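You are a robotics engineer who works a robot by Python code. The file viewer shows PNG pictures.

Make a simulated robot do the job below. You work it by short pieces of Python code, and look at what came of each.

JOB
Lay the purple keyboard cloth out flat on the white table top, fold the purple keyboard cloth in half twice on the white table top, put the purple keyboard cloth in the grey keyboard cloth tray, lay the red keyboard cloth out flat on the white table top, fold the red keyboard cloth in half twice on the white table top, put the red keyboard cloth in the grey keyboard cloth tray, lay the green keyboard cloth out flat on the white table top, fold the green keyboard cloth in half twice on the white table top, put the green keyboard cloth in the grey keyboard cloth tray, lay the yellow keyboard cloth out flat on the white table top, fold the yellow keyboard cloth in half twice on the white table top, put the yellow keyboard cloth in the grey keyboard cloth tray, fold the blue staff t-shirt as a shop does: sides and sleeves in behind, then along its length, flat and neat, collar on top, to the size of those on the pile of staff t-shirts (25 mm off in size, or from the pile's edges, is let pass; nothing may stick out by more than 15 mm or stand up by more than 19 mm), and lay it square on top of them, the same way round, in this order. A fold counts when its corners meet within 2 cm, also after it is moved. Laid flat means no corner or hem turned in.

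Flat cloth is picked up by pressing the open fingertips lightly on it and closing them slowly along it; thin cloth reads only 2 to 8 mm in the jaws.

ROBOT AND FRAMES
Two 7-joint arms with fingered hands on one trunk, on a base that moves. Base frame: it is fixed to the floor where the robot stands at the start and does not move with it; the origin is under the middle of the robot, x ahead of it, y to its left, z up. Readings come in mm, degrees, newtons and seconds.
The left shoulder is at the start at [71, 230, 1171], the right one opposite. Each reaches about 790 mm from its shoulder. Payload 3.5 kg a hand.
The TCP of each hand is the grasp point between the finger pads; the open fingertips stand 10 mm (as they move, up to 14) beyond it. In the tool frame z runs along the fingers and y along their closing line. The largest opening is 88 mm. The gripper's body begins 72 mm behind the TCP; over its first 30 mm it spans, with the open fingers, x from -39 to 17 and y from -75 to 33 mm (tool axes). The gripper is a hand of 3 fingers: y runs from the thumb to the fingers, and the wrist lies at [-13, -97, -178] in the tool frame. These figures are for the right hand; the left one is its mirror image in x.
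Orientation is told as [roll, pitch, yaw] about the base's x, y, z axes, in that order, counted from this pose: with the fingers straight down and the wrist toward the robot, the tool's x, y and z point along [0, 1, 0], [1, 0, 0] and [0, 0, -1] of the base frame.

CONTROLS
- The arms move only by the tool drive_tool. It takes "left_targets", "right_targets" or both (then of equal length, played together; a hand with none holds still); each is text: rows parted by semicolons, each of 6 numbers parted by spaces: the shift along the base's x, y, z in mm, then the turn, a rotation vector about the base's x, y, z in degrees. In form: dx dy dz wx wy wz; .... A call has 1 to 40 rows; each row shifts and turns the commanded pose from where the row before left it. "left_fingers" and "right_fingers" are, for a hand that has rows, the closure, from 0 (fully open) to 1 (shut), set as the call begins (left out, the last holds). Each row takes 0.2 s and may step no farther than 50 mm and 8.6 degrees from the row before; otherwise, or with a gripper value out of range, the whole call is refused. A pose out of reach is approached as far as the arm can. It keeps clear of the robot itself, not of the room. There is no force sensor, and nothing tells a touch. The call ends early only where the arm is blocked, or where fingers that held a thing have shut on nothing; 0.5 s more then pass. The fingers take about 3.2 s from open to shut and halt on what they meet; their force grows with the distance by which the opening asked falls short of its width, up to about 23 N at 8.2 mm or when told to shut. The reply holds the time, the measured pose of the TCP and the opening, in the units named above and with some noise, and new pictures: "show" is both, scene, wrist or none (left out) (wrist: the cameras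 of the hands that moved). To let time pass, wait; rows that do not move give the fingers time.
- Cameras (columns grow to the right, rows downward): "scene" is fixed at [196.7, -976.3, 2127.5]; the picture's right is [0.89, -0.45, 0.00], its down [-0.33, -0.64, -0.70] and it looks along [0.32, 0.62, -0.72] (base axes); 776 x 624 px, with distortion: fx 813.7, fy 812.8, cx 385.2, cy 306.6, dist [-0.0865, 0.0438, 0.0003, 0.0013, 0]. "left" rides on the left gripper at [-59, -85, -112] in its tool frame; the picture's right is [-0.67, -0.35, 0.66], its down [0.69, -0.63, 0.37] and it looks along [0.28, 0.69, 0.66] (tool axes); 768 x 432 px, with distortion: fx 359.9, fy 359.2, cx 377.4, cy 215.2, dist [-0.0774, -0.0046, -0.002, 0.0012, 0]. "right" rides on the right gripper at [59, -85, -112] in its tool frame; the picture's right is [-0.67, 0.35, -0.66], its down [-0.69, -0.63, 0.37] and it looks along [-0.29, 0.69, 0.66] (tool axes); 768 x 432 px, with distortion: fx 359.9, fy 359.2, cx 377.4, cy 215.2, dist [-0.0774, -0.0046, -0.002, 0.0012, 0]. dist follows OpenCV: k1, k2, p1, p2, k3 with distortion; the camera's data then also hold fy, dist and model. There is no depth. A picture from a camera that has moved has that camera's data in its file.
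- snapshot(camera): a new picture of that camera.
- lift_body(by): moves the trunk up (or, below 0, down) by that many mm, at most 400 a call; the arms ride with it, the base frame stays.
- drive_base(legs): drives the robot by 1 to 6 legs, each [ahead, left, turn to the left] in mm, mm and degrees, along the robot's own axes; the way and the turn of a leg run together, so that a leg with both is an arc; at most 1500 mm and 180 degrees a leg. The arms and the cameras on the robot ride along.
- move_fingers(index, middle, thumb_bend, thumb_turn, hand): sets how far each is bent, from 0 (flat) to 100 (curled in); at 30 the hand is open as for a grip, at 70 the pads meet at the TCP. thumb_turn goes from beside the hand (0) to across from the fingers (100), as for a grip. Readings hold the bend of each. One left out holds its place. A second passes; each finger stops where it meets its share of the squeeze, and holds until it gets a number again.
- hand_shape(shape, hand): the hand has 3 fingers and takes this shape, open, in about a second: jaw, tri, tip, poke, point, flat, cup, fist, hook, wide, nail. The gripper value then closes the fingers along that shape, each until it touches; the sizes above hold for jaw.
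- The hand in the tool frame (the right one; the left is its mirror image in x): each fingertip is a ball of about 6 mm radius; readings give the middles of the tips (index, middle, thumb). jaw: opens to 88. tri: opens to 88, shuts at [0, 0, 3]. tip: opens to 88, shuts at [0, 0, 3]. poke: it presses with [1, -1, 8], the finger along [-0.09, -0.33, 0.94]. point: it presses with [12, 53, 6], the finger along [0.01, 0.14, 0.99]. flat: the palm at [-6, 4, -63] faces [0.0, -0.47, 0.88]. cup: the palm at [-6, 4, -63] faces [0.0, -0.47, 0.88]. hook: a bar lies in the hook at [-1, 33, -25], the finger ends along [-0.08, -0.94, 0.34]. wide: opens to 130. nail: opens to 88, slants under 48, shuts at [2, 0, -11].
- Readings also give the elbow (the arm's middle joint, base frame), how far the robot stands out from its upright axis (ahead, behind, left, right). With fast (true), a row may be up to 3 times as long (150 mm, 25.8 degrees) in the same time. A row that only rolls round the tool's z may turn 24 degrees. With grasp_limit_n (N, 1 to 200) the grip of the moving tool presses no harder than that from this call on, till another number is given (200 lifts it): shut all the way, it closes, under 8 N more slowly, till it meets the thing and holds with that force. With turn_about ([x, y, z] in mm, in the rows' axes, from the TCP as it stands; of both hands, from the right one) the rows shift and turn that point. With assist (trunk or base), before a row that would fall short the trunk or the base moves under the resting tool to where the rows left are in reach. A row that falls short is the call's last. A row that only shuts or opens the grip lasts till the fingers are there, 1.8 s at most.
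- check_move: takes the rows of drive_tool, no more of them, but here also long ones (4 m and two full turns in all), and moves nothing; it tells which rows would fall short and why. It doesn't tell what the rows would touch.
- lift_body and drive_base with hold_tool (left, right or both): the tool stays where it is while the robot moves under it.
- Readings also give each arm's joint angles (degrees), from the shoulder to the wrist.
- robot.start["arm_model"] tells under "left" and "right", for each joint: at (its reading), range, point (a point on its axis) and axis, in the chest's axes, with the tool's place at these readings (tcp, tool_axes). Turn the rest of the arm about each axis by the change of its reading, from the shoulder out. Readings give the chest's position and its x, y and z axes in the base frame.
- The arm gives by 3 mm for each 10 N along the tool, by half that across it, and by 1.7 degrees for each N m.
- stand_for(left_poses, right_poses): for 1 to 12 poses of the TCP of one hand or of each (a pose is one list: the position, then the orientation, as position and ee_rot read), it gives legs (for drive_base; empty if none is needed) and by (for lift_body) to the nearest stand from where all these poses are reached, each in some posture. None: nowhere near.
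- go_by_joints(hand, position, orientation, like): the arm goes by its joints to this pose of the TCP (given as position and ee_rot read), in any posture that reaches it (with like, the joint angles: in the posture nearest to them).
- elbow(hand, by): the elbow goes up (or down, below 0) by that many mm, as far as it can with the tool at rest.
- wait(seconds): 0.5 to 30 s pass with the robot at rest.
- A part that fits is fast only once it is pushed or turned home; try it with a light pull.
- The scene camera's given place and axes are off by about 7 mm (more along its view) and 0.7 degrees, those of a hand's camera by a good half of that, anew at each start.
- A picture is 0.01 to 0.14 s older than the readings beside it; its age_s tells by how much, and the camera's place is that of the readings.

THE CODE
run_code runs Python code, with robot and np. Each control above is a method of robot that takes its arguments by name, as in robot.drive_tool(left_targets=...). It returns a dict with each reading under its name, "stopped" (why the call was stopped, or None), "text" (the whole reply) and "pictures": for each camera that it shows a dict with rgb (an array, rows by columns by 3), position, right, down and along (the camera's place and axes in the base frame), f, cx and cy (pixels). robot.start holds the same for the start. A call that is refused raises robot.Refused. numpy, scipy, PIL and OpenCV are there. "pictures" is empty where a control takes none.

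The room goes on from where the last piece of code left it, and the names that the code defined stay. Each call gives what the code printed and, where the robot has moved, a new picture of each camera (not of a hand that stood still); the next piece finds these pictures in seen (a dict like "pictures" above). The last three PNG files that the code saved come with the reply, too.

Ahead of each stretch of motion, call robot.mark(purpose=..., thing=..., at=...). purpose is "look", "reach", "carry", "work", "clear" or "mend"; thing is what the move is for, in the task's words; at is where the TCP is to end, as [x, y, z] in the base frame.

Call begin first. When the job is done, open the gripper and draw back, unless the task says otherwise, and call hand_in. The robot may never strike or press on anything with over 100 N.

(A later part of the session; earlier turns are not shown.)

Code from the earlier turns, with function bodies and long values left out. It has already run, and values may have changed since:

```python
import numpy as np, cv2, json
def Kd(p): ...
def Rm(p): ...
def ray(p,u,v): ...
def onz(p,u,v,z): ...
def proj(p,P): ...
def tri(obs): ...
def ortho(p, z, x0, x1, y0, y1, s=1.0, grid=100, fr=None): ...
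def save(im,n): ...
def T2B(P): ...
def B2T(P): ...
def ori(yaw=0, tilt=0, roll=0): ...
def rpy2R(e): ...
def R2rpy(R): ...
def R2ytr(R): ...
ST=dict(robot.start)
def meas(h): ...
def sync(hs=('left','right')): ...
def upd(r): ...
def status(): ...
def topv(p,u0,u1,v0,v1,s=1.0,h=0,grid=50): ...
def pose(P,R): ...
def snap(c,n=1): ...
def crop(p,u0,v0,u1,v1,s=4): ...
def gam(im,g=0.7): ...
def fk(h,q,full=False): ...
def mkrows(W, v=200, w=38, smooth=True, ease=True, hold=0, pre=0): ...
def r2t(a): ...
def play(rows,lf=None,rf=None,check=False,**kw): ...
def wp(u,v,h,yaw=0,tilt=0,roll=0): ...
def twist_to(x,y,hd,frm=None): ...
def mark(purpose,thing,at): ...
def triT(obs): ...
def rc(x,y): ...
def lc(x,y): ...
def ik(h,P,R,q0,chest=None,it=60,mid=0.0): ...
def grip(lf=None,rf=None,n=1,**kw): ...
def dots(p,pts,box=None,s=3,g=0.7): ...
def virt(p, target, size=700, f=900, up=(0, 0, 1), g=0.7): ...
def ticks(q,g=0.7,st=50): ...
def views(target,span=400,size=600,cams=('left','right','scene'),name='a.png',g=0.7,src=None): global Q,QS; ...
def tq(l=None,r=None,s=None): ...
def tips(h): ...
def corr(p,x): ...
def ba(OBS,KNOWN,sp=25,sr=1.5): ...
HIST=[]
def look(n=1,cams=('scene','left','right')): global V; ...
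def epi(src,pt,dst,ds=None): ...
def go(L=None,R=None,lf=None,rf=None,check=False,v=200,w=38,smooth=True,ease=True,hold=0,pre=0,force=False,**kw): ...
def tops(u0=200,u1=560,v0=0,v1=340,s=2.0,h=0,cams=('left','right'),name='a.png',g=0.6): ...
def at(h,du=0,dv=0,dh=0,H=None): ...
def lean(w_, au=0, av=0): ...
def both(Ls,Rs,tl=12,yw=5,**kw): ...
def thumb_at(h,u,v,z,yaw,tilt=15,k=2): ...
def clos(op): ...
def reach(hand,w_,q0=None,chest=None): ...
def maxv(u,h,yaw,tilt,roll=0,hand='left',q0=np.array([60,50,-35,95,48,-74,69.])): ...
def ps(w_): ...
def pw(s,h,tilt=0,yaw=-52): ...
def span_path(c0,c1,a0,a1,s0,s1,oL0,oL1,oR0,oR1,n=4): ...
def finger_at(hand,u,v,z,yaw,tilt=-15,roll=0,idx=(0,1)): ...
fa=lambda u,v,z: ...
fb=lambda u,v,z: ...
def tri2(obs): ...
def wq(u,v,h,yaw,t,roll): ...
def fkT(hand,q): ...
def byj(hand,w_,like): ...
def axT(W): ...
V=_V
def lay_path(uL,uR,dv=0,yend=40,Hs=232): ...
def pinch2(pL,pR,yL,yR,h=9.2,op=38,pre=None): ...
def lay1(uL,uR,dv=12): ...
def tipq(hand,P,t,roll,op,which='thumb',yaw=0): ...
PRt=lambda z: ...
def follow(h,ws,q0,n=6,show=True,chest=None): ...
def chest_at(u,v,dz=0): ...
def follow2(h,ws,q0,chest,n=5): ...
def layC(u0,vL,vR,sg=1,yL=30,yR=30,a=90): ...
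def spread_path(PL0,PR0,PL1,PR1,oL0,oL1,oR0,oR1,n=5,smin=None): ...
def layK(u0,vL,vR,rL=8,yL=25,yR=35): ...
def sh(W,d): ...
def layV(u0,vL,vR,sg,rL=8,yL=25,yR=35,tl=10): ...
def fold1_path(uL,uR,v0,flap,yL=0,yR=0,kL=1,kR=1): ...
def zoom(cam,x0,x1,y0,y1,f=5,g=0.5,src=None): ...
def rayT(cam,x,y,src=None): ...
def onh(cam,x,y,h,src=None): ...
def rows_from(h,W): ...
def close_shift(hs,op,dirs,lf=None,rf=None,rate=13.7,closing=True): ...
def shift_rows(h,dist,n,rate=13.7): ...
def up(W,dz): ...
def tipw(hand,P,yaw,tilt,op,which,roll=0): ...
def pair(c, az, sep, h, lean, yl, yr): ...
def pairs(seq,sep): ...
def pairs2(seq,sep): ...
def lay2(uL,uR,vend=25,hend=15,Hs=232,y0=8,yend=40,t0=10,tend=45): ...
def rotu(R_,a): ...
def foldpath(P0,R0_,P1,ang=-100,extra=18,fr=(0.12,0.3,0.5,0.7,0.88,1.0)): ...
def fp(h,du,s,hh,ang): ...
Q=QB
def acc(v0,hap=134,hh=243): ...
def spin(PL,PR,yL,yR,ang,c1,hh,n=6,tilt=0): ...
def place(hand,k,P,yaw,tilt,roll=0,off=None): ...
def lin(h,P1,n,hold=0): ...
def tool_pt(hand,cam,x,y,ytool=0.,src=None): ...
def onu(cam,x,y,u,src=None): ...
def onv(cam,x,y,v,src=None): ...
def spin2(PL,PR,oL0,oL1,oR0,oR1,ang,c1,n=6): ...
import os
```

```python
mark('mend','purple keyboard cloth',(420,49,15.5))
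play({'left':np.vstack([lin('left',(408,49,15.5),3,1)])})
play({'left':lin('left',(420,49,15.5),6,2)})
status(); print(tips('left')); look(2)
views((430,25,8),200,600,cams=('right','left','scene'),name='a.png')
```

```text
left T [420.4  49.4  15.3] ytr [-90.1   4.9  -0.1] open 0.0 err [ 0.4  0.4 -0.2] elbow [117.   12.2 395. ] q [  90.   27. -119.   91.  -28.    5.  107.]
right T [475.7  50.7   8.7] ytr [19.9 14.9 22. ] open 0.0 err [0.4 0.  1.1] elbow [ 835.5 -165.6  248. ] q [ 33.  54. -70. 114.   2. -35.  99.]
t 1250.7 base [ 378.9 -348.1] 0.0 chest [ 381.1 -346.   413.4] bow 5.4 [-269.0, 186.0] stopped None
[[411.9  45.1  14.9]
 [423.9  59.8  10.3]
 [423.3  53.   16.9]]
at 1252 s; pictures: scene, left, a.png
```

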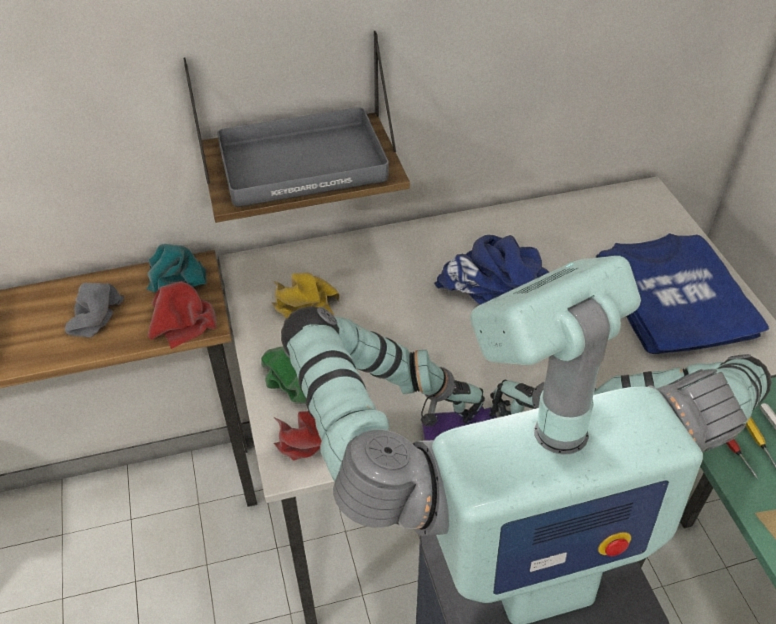

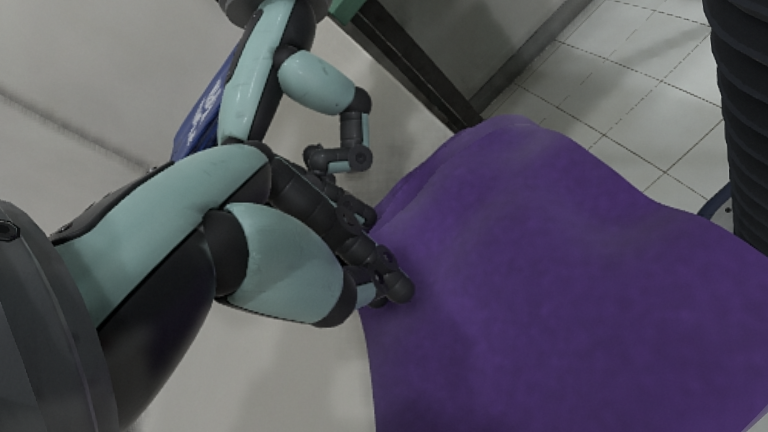

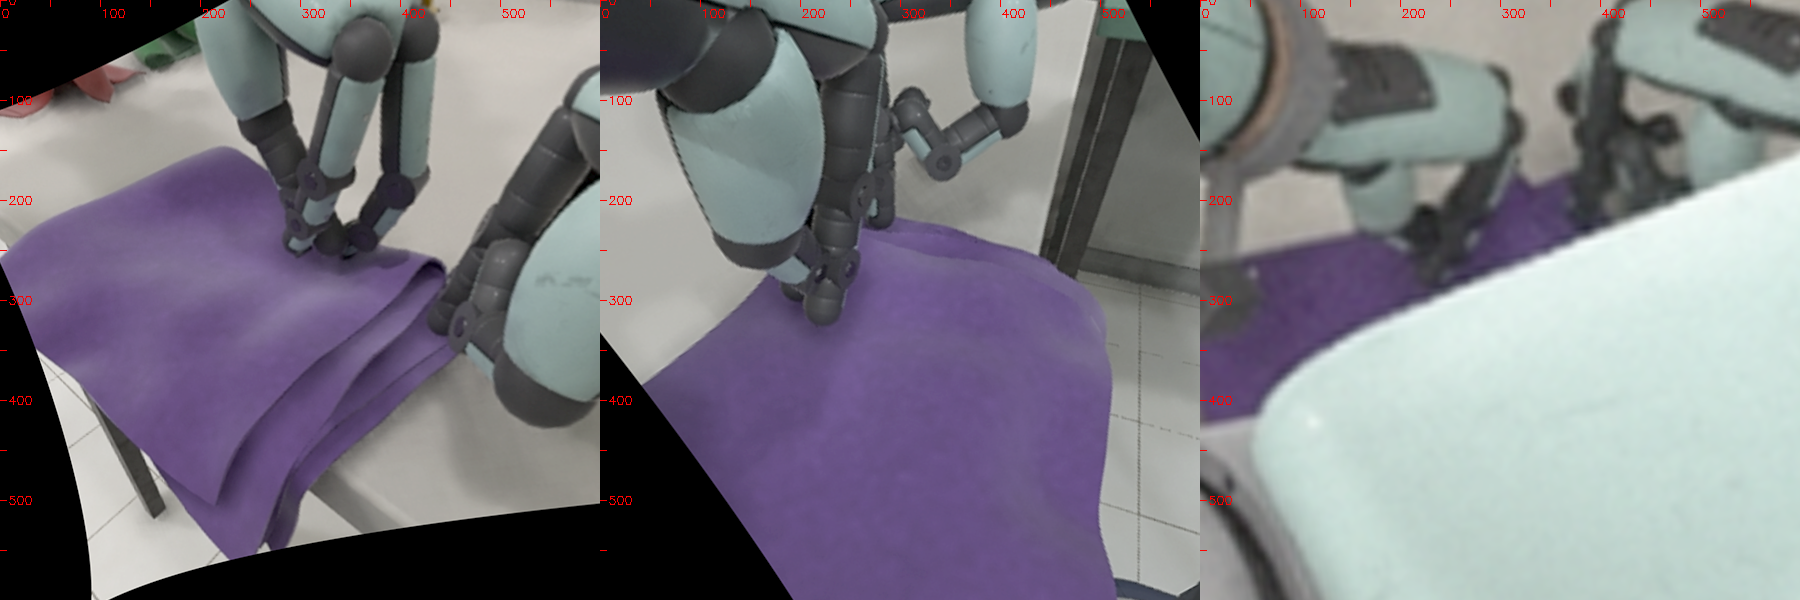

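```python
def cmpv(cam,target,span,size=800,idx=(-2,-1),name='a.png'):
    global Q
    ims=[];QQ=[]
    for i in idx:
        src=HIST[i]; d=np.linalg.norm(T2B(target)-src[cam]['position']); q=virt(src[cam],target,size,size*d/span); QQ.append(q); ims.append(ticks(q,0.7))
    save(np.hstack(ims),name); return QQ
QQ=cmpv('right',(440,15,8),190,850)
```

```text
at 1252 s; pictures: a.png
```

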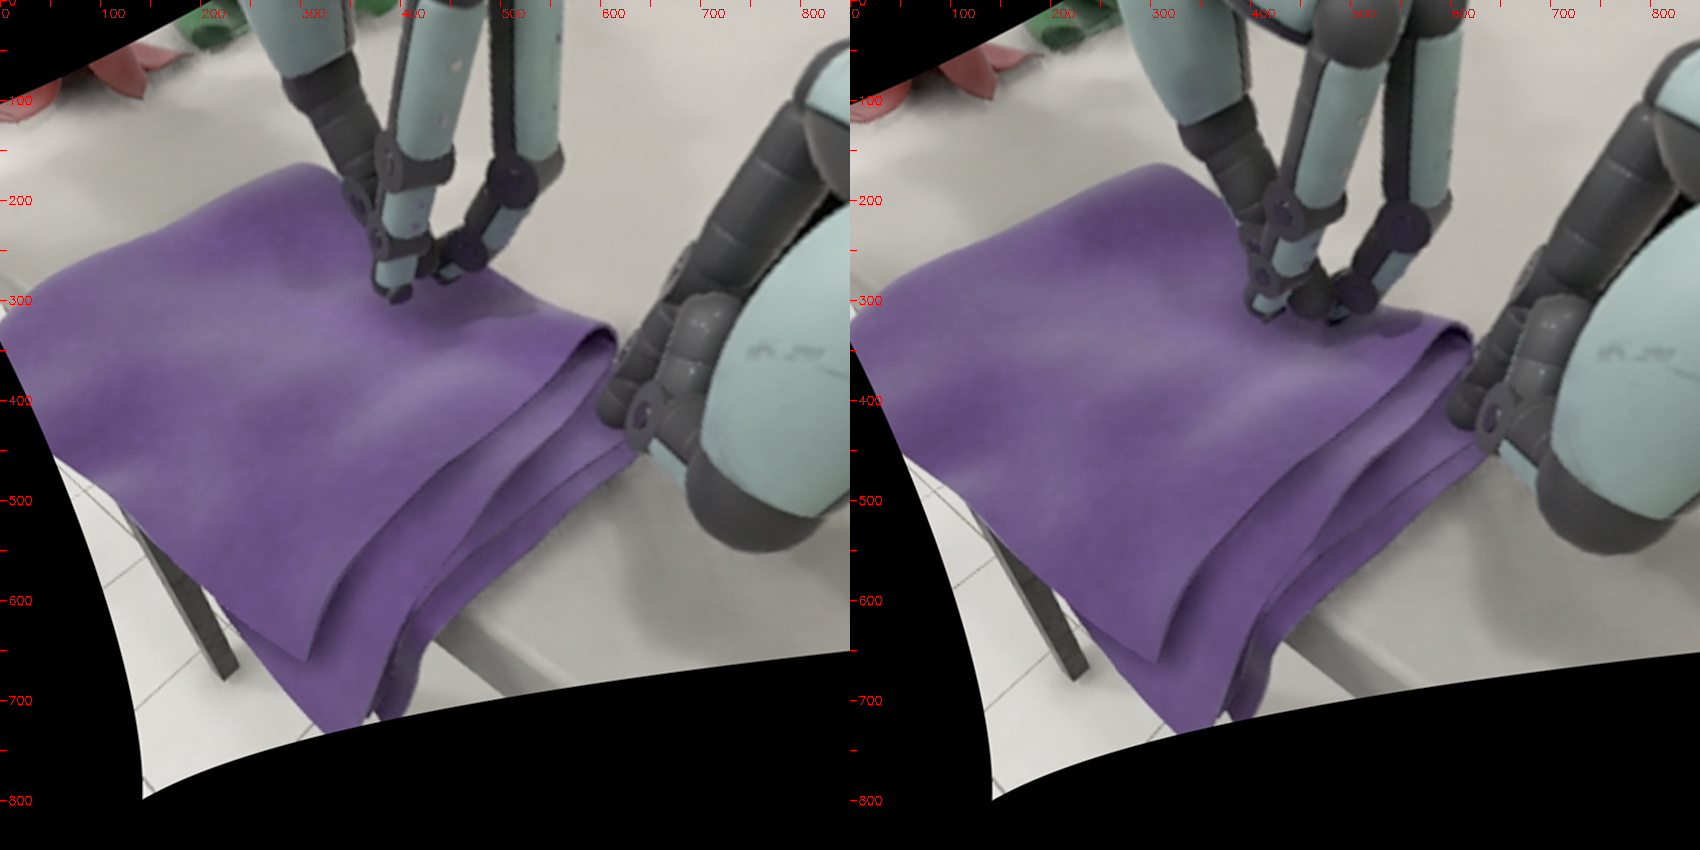

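```python
mark('mend','purple keyboard cloth',(312,50,42))
go(L=[at('left',H=34),wp(360,50,48,-90,5),wp(312,50,44,-90,5)],lf=clos(8),v=80,hold=3)
status(); print(tips('left')); look(2)
views((345,25,12),170,600,cams=('right','left','scene'),name='a.png')
```

```text
left T [312.2  50.1  44.2] ytr [-90.1   5.   -0.1] open 8.2 err [0.2 0.1 0.2] elbow [ 12.3 -14.8 419. ] q [  88.   48. -117.  103.  -38.   12.  102.]
right T [475.4  50.8   8.9] ytr [19.9 14.9 22. ] open 0.0 err [0.1 0.  1.3] elbow [ 836.3 -164.5  247. ] q [ 33.  55. -70. 114.   2. -35.  99.]
t 1255.0 base [ 378.9 -348.1] 0.0 chest [ 380.6 -345.6  412.1] bow 5.5 [-269.0, 186.0] stopped None
[[321.7  45.2  42.4]
 [322.1  59.1  41.8]
 [301.1  49.5  40.8]]
at 1255 s; pictures: scene, left, a.png
```

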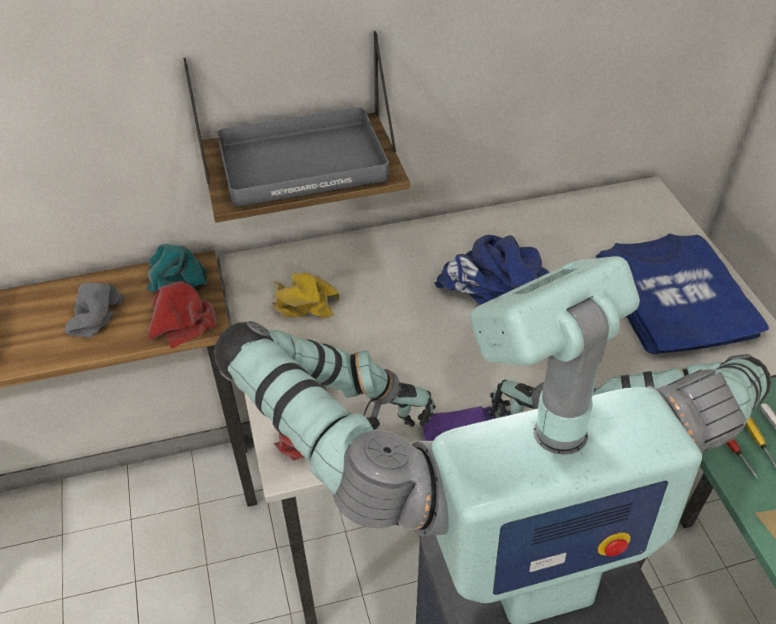

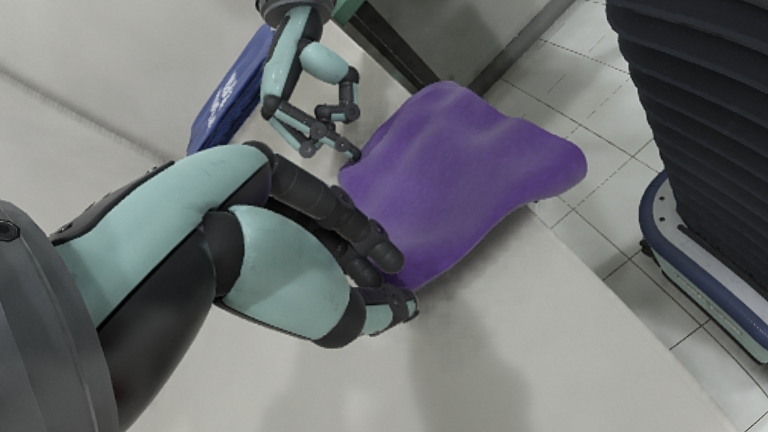

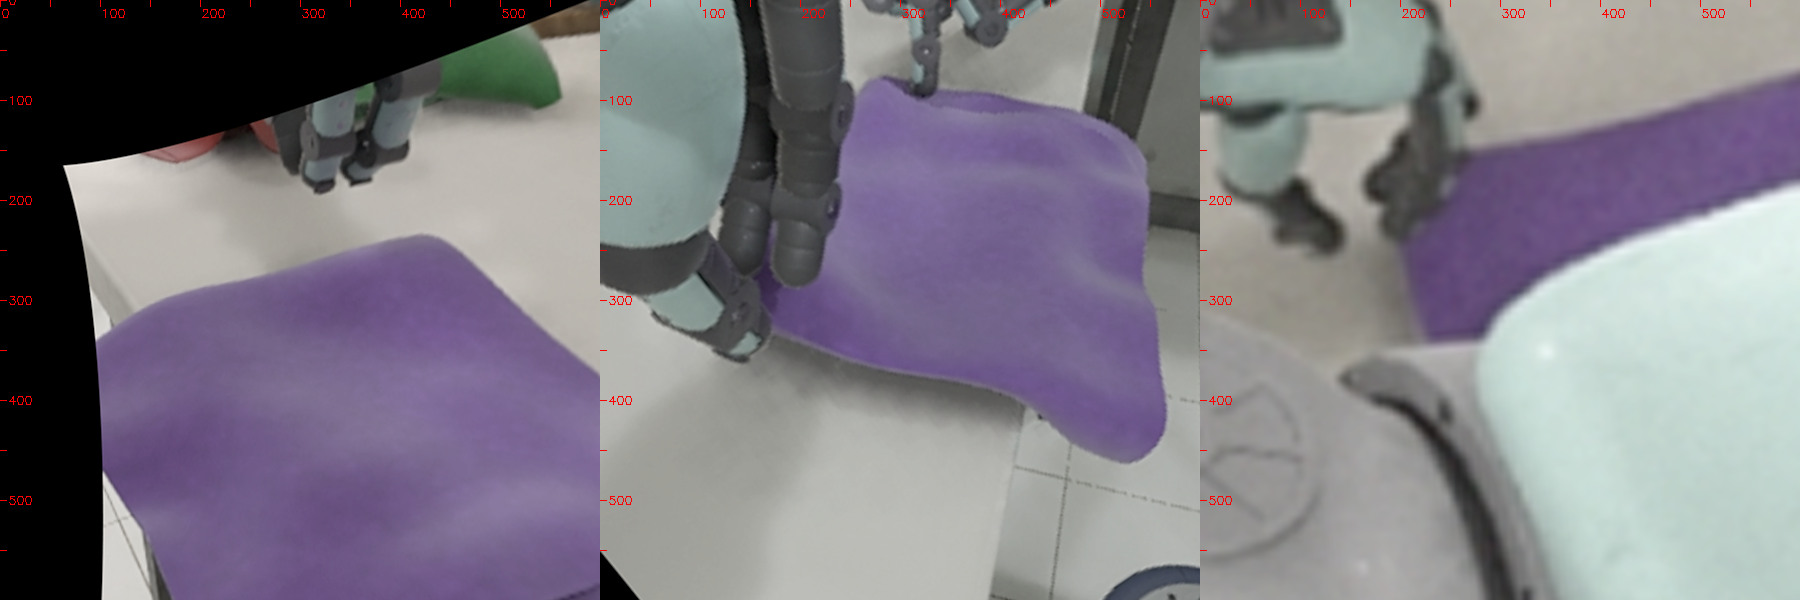

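```python
for nm,c,ps in [('r','right',[(425,235),(370,246),(300,266),(230,285),(160,300)]),('l','left',[(175,333),(250,364),(320,378),(400,392),(450,425)]),('s','scene',[(203,245),(215,300),(226,340)])]:
    for p in ps: print(nm,p,[onh(c,*p,hh,Q)[:2].round(0) for hh in (5,12,20,28)])
```

```text
r (425, 235) [array([312.,  95.]), array([325.,  84.]), array([340.,  72.]), array([354.,  61.])]
r (370, 246) [array([311.,  72.]), array([324.,  63.]), array([338.,  53.]), array([353.,  43.])]
r (300, 266) [array([313.,  43.]), array([326.,  36.]), array([340.,  28.]), array([355.,  20.])]
r (230, 285) [array([314.,  17.]), array([327.,  11.]), array([341.,   5.]), array([356.,  -1.])]
r (160, 300) [array([313.,  -6.]), array([326., -10.]), array([340., -14.]), array([355., -18.])]
l (175, 333) [array([329.,  58.]), array([324.,  54.]), array([318.,  50.]), array([311.,  47.])]
l (250, 364) [array([324.,  33.]), array([319.,  31.]), array([313.,  29.]), array([307.,  26.])]
l (320, 378) [array([325.,  14.]), array([320.,  13.]), array([314.,  11.]), array([308.,  10.])]
l (400, 392) [array([326.,  -8.]), array([321.,  -8.]), array([315.,  -8.]), array([309.,  -8.])]
l (450, 425) [array([319., -22.]), array([314., -21.]), array([309., -21.]), array([303., -20.])]
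s (203, 245) [array([328.,  57.]), array([326.,  53.]), array([324.,  48.]), array([322.,  42.])]
s (215, 300) [array([324.,  38.]), array([323.,  34.]), array([321.,  29.]), array([319.,  23.])]
s (226, 340) [array([322.,  24.]), array([321.,  20.]), array([319.,  15.]), array([317.,  10.])]
at 1255 s; pictures: none, as the robot has not moved
```

```python
print(B2T(V['right']['position']))
for yw in (-140,-155,-170,-180):
    print(yw); go(L=[wp(380,60,55,(yw-90)/2,0),wp(436,62,40,yw,0),wp(436,62,13,yw,0),wp(451,50,15,yw,0)],check=True)
views((440,55,10),120,800,cams=('right','scene'),name='a.png')
```

```text
[504.  -62.3 111. ]
-140
9 rows: every row is in reach
-155
11 rows: every row is in reach
-170
13 rows: every row is in reach
-180
15 rows: every row is in reach
at 1255 s; pictures: scene, a.png
```

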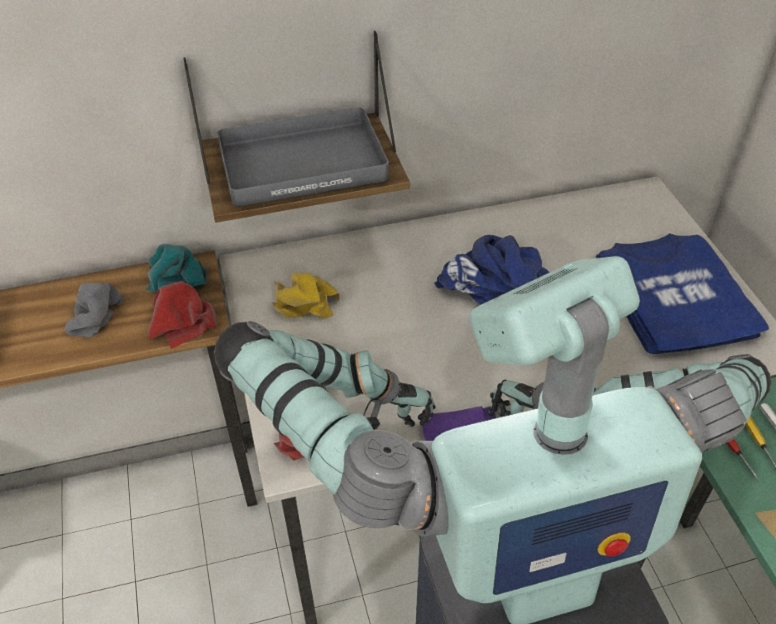

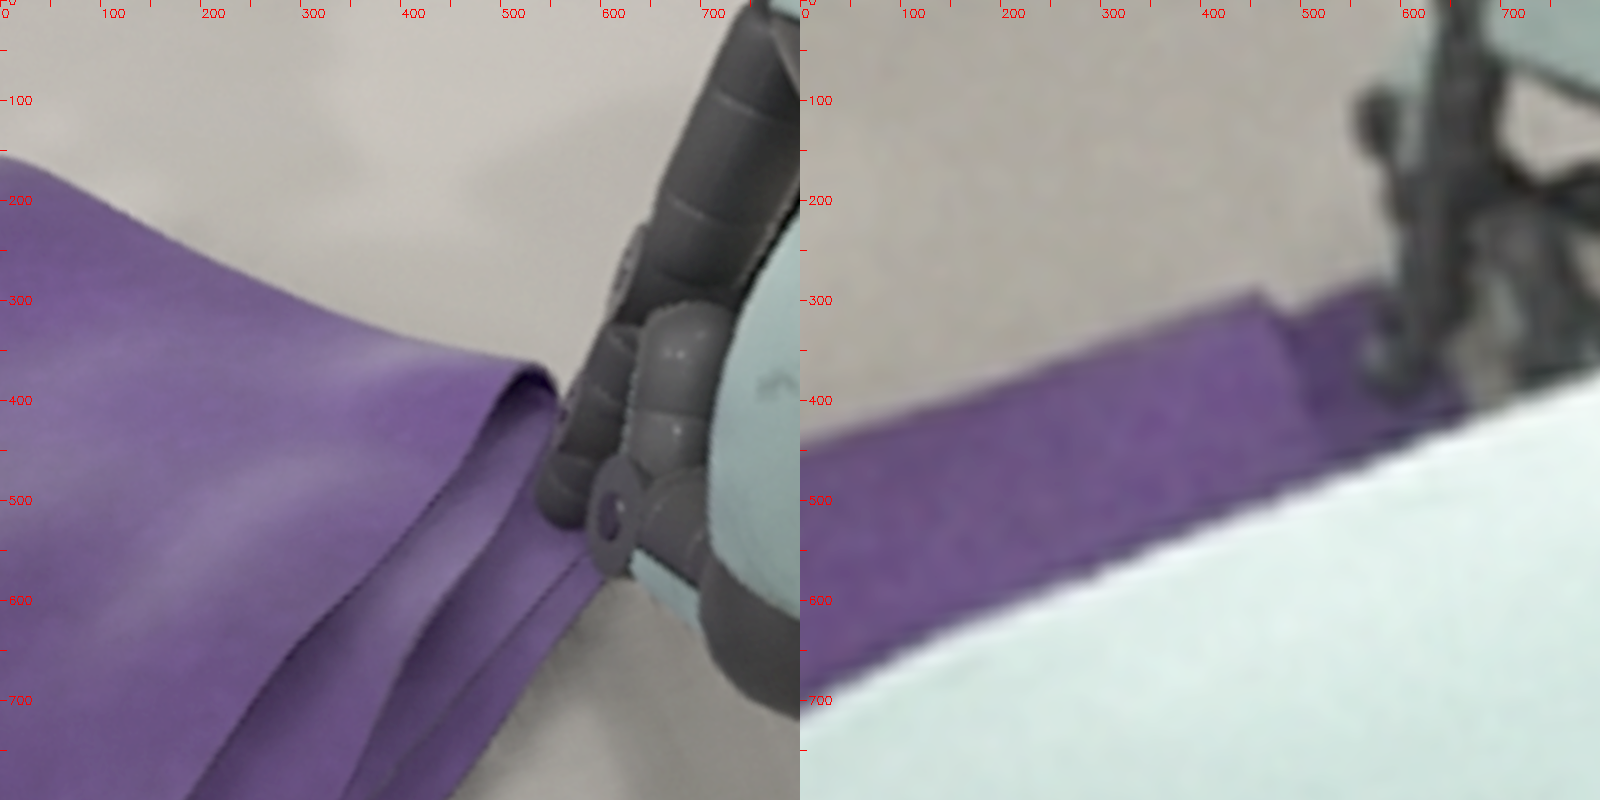

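```python
print(tq(r=(530,365),s=(458,288)))
mark('mend','purple keyboard cloth',(432,64,34))
go(L=[wp(380,62,52,-135,0),wp(432,64,36,-178,0)],lf=clos(24),v=90,w=35,hold=2)
status(); print(tips('left')); look(2)
views((430,62,10),130,600,cams=('right','left','scene'),name='a.png')
```

```text
(array([455.6,  67.2,  14.2]), [0.1, 0.1])
left T [431.8  64.5  36. ] ytr [-177.8    0.2   -0.1] open 23.9 err [-0.2  0.5  0. ] elbow [259.6 -15.2 356. ] q [  91.   -2. -116.   38.  -63.  100.   13.]
right T [475.6  50.7   8.9] ytr [19.9 15.  22. ] open 0.0 err [ 0.3 -0.   1.3] elbow [ 836.3 -164.5  247. ] q [ 33.  55. -70. 114.   2. -35.  99.]
t 1259.1 base [ 378.9 -348.1] 0.0 chest [ 381.7 -345.4  412.1] bow 5.5 [-269.0, 186.0] stopped None
[[427.8  47.7  33.3]
 [441.1  46.3  32.8]
 [432.   83.5  34.6]]
at 1259 s; pictures: scene, left, a.png
```

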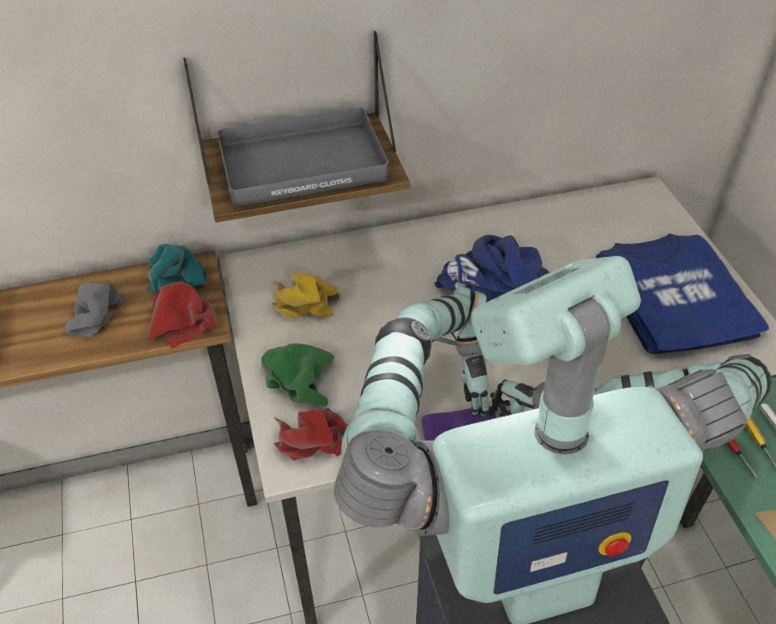

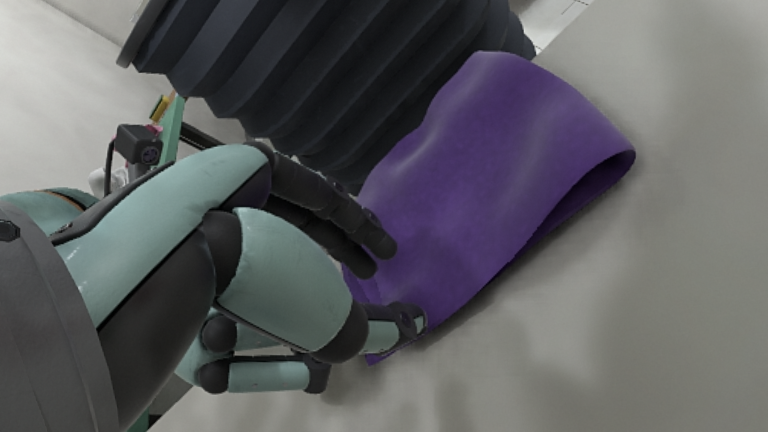

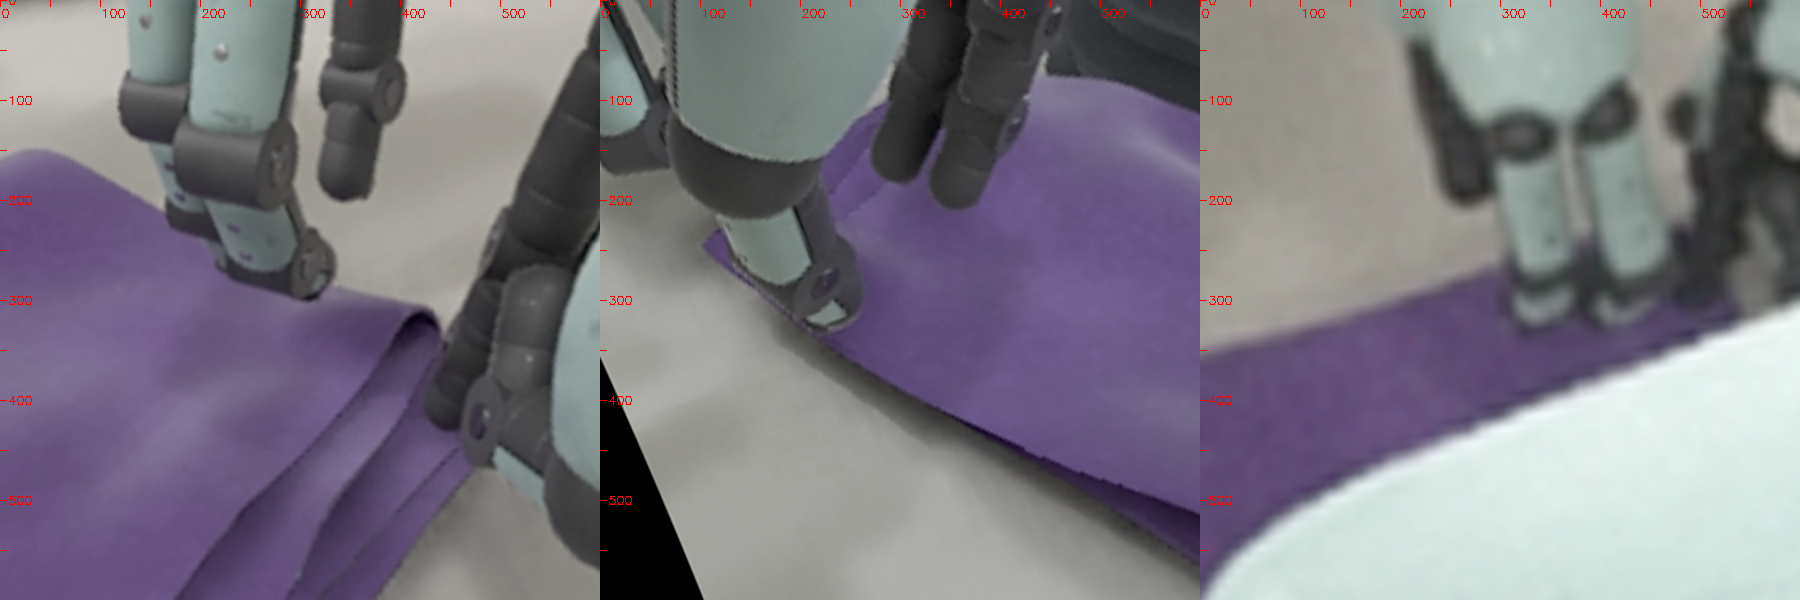

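```python
views((390,65,10),190,850,cams=('left','right'),name='a.png')
```

```text
at 1259 s; pictures: a.png
```

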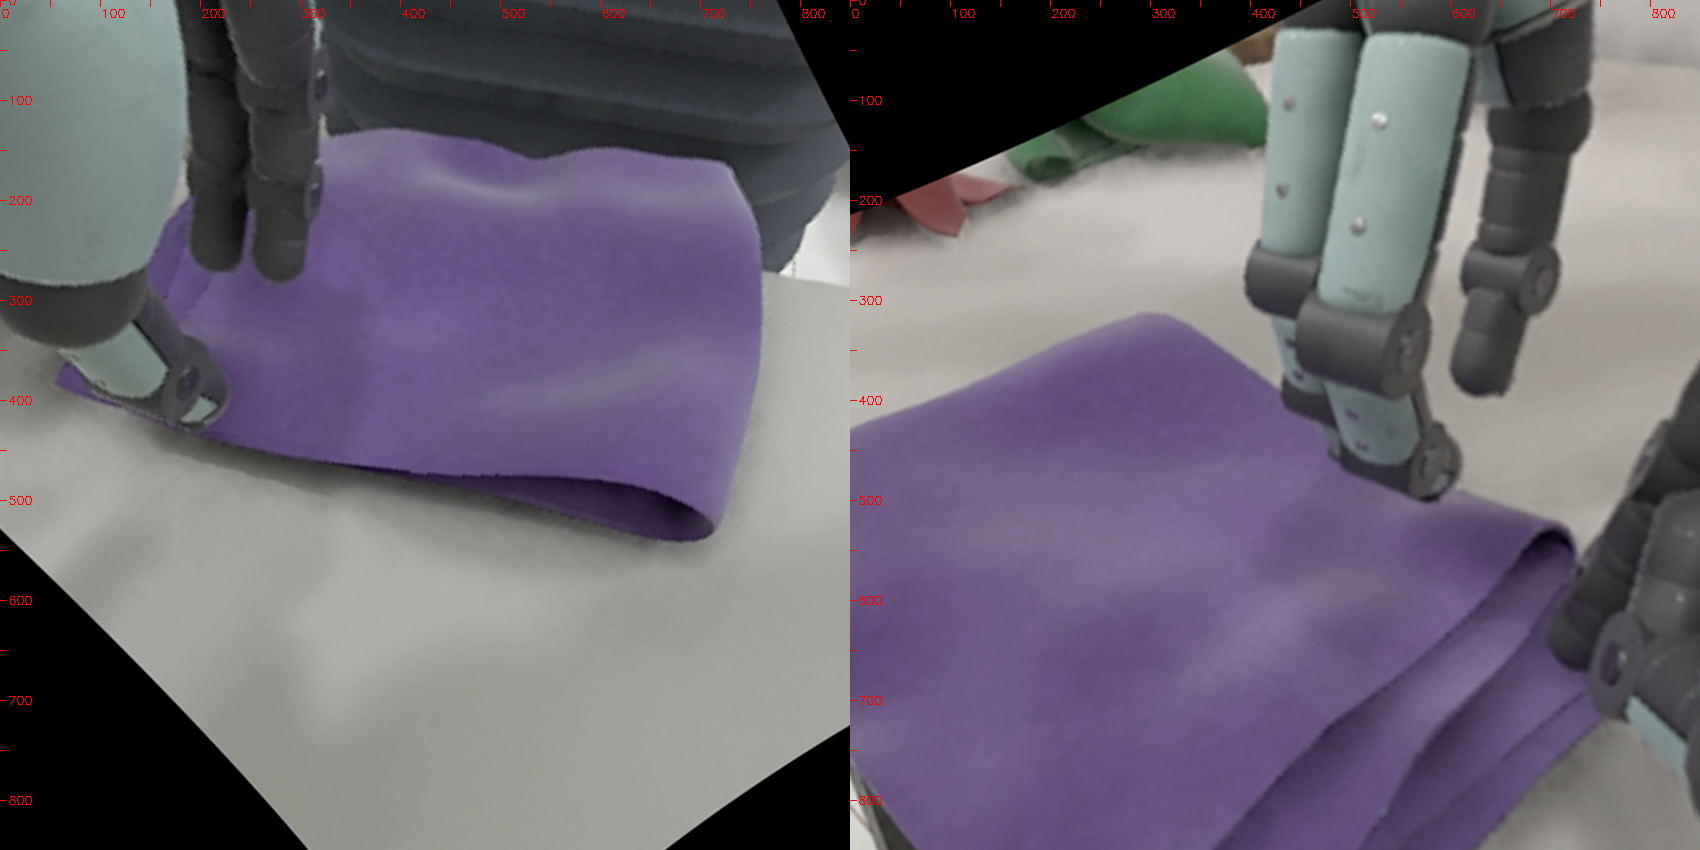

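```python
def proj(q,P):
    d=T2B(P)-q['position']; z=d@q['along']; return np.array([q['cx']+q['f']*(d@q['right'])/z, q['cy']+q['f']*(d@q['down'])/z])
def edge3(camA,ptsA,camB,polyB,hs=np.arange(-5,60,0.5),src=None):
    src=src or Q; polyB=np.array(polyB,float); out=[]
    dense=np.vstack([np.linspace(polyB[i],polyB[i+1],60) for i in range(len(polyB)-1)])
    for p in ptsA:
        best=min(((np.linalg.norm(dense-proj(src[camB],onh(camA,*p,hh,src)),axis=1).min(),hh) for hh in hs))
        P=onh(camA,*p,best[1],src); out.append(P); print(p,P.round(1),round(best[0],1))
    return out
edge3('left',[(170,425),(210,437),(300,457),(400,470),(500,475),(600,479),(660,490)],'right',[(300,314),(340,325),(430,390),(480,435),(610,490),(690,522),(720,535)])
for p in [(57,383),(480,490),(600,525),(680,540)]: print('bottom',onh('left',*p,2,Q).round(1))
```

```text
(170, 425) [447.6  77.2   5.5] 1.0
(210, 437) [437.6  77.6   5. ] 0.5
(300, 457) [415.9  77.3   5. ] 1.3
(400, 470) [392.9  75.8   7. ] 0.6
(500, 475) [371.1  75.5  14.5] 0.5
(600, 479) [351.6  74.3  20. ] 0.4
(660, 490) [339.7  73.5  19.5] 0.2
bottom [481.4  71.4   2. ]
bottom [375.   73.7   2. ]
bottom [347.8  75.4   2. ]
bottom [330.7  74.5   2. ]
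at 1259 s; pictures: none, as the robot has not moved
```

```python
Y,Tl=-130,28
W0=[wp(400,75,48,-155,14),tipw('left',(350,92,24),Y,Tl,30,'thumb'),tipw('left',(350,90,10.3),Y,Tl,30,'thumb')]
W1=[tipw('left',(358,62,10.3),Y,Tl,30,'thumb')]
W2=[tipw('left',(366,61,15),Y,Tl,30,'thumb'),tipw('left',(420,61,16),Y,Tl,30,'thumb')]
ok=go(L=W0+W1+W2,check=True)
if ok:
    mark('mend','purple keyboard cloth',W1[0])
    go(L=W0,lf=clos(30),v=80,w=30,hold=1)
    print(tips('left'))
    go(L=W1,v=30,hold=2)
    status(); print(tips('left')); look(2)
    views((370,65,12),170,600,name='a.png')
```

```text
11 rows: every row is in reach
[[375.4  61.3  29.1]
 [384.6  70.9  28.4]
 [349.9  89.1   9.9]]
left T [371.3  49.8  21.3] ytr [-130.    28.1   -0.1] open 29.6 err [-0.8 -0.4 -0.3] elbow [101.5 -11.5 306. ] q [  72.   25. -101.   55.  -40.   83.   34.]
right T [475.5  50.8   8.9] ytr [19.9 14.9 22. ] open 0.0 err [0.2 0.1 1.3] elbow [ 836.3 -164.5  247. ] q [ 33.  55. -70. 114.   2. -35.  99.]
t 1264.7 base [ 378.9 -348.1] 0.0 chest [ 380.9 -345.4  412.1] bow 5.5 [-269.0, 186.0] stopped None
[[383.6  33.3  29.1]
 [392.9  42.8  28.4]
 [358.2  61.1   9.9]]
Traceback (most recent call last):
  File "code448", line 12, in <module>
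    views((370,65,12),170,600,name='a.png')
    ~~~~~^^^^^^^^^^^^^^^^^^^^^^^^^^^^^^^^^^
  File "code17", line 28, in views
    d=np.linalg.norm(T2B(target)-src[c]['position']); Q[c]=virt(src[c],target,size,size*d/span); ims.append(ticks(Q[c],g))
                                                           ~~~~^^^^^^^^^^^^^^^^^^^^^^^^^^^^^^^^
  File "code17", line 13, in virt
    im=cv2.remap(np.ascontiguousarray(p['rgb']),uv[:,0].reshape(X.shape),uv[:,1].reshape(X.shape),cv2.INTER_CUBIC)
                                                ~~~~~~~~~~~~~~~^^^^^^^^^
ValueError: cannot reshape array of size 2 into shape (600,600)
at 1265 s; pictures: scene, left
```

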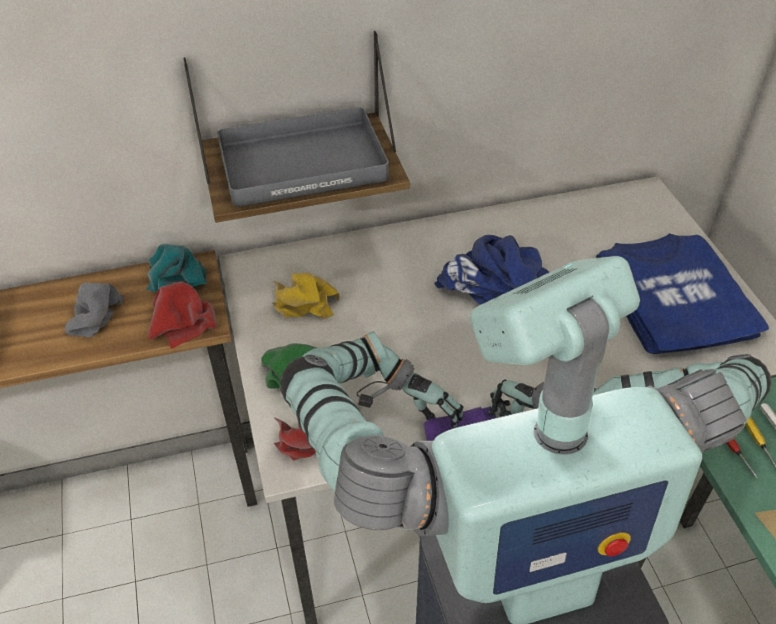

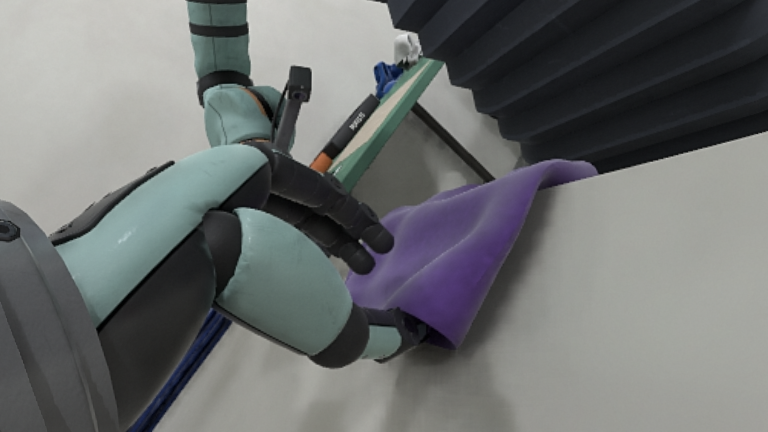

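```python
import linecache,re,ast
def restore(name,before=10**9):
    ks=sorted([k for k in linecache.cache if re.fullmatch(r'code\d+',k)],key=lambda k:int(k[4:]))
    found=None
    for k in ks:
        if int(k[4:])>=before: break
        src=''.join(linecache.cache[k][2])
        try: tr=ast.parse(src)
        except Exception: continue
        for n in tr.body:
            if isinstance(n,ast.FunctionDef) and n.name==name: found=(k,ast.get_source_segment(src,n))
    print(found[0]); print(found[1]); exec(found[1],globals())
projq=proj
restore('proj',440)
def edge3(camA,ptsA,camB,polyB,hs=np.arange(-5,60,0.5),src=None):
    src=src or Q; polyB=np.array(polyB,float); out=[]
    dense=np.vstack([np.linspace(polyB[i],polyB[i+1],60) for i in range(len(polyB)-1)])
    for p in ptsA:
        best=min(((np.linalg.norm(dense-projq(src[camB],onh(camA,*p,hh,src)),axis=1).min(),hh) for hh in hs))
        P=onh(camA,*p,best[1],src); out.append(P); print(p,P.round(1),round(best[0],1))
    return out
views((370,55,12),190,600,name='a.png')
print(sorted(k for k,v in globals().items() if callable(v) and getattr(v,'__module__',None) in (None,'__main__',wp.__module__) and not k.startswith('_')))
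```

```text
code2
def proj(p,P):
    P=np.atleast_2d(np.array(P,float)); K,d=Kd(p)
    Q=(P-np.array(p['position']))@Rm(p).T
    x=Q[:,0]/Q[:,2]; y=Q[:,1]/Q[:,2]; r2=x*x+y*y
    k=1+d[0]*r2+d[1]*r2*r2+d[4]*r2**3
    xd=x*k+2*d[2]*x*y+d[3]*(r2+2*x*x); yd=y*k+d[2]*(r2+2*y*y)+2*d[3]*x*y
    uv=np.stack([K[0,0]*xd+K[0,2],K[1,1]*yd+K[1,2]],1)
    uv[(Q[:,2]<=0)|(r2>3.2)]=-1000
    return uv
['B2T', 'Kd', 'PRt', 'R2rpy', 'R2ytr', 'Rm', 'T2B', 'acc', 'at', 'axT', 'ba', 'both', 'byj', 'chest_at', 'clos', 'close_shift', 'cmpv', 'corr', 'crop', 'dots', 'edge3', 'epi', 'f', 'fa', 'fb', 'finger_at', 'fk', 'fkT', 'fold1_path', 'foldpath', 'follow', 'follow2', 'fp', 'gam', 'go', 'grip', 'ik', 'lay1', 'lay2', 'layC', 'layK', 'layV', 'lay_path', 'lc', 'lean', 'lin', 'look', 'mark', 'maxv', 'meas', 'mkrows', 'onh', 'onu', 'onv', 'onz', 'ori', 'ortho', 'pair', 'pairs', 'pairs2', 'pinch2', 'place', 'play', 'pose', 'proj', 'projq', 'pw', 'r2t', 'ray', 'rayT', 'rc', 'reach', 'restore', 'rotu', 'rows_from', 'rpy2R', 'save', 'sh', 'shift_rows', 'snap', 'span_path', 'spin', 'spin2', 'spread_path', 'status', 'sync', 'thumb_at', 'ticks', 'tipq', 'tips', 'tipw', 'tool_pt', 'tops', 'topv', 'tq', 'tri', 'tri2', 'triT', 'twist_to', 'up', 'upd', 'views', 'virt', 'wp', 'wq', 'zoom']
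at 1265 s; pictures: a.png
```

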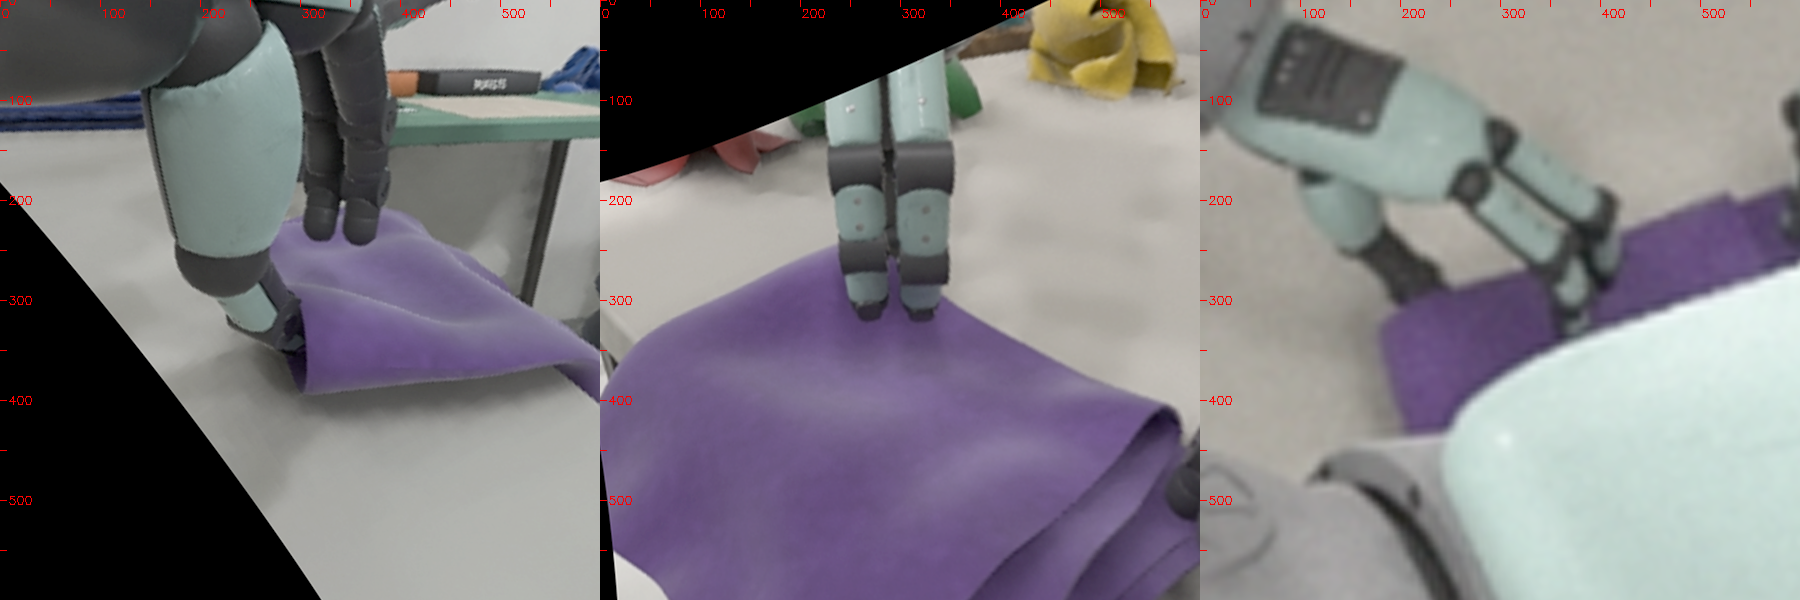

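```python
print(onh('scene',180,325,10,Q), onh('scene',240,290,18,Q))
W2=[tipw('left',(366,60,15),Y,Tl,30,'thumb'),tipw('left',(412,60,16.5),Y,Tl,30,'thumb')]
mark('mend','purple keyboard cloth',W2[1])
go(L=W2,v=35,hold=2)
status(); print(tips('left')); look(2)
views((410,45,12),190,600,name='a.png')
```

```text
[331.7  61.6  10. ] [352.3  61.7  18. ]
left T [426.   48.4  27.4] ytr [-130.    28.1   -0.1] open 29.6 err [-0.   0.2 -0.4] elbow [142.1 -10.2 302. ] q [ 74.  18. -99.  50. -39.  81.  38.]
right T [475.5  50.7   8.9] ytr [19.9 15.  22. ] open 0.0 err [ 0.2 -0.   1.3] elbow [ 836.3 -164.5  247. ] q [ 33.  55. -70. 114.   2. -35.  99.]
t 1267.4 base [ 378.9 -348.1] 0.0 chest [ 381.1 -345.4  412.1] bow 5.5 [-269.0, 186.0] stopped None
[[438.4  31.9  35.2]
 [447.6  41.5  34.5]
 [413.   59.8  16. ]]
at 1267 s; pictures: scene, left, a.png
```

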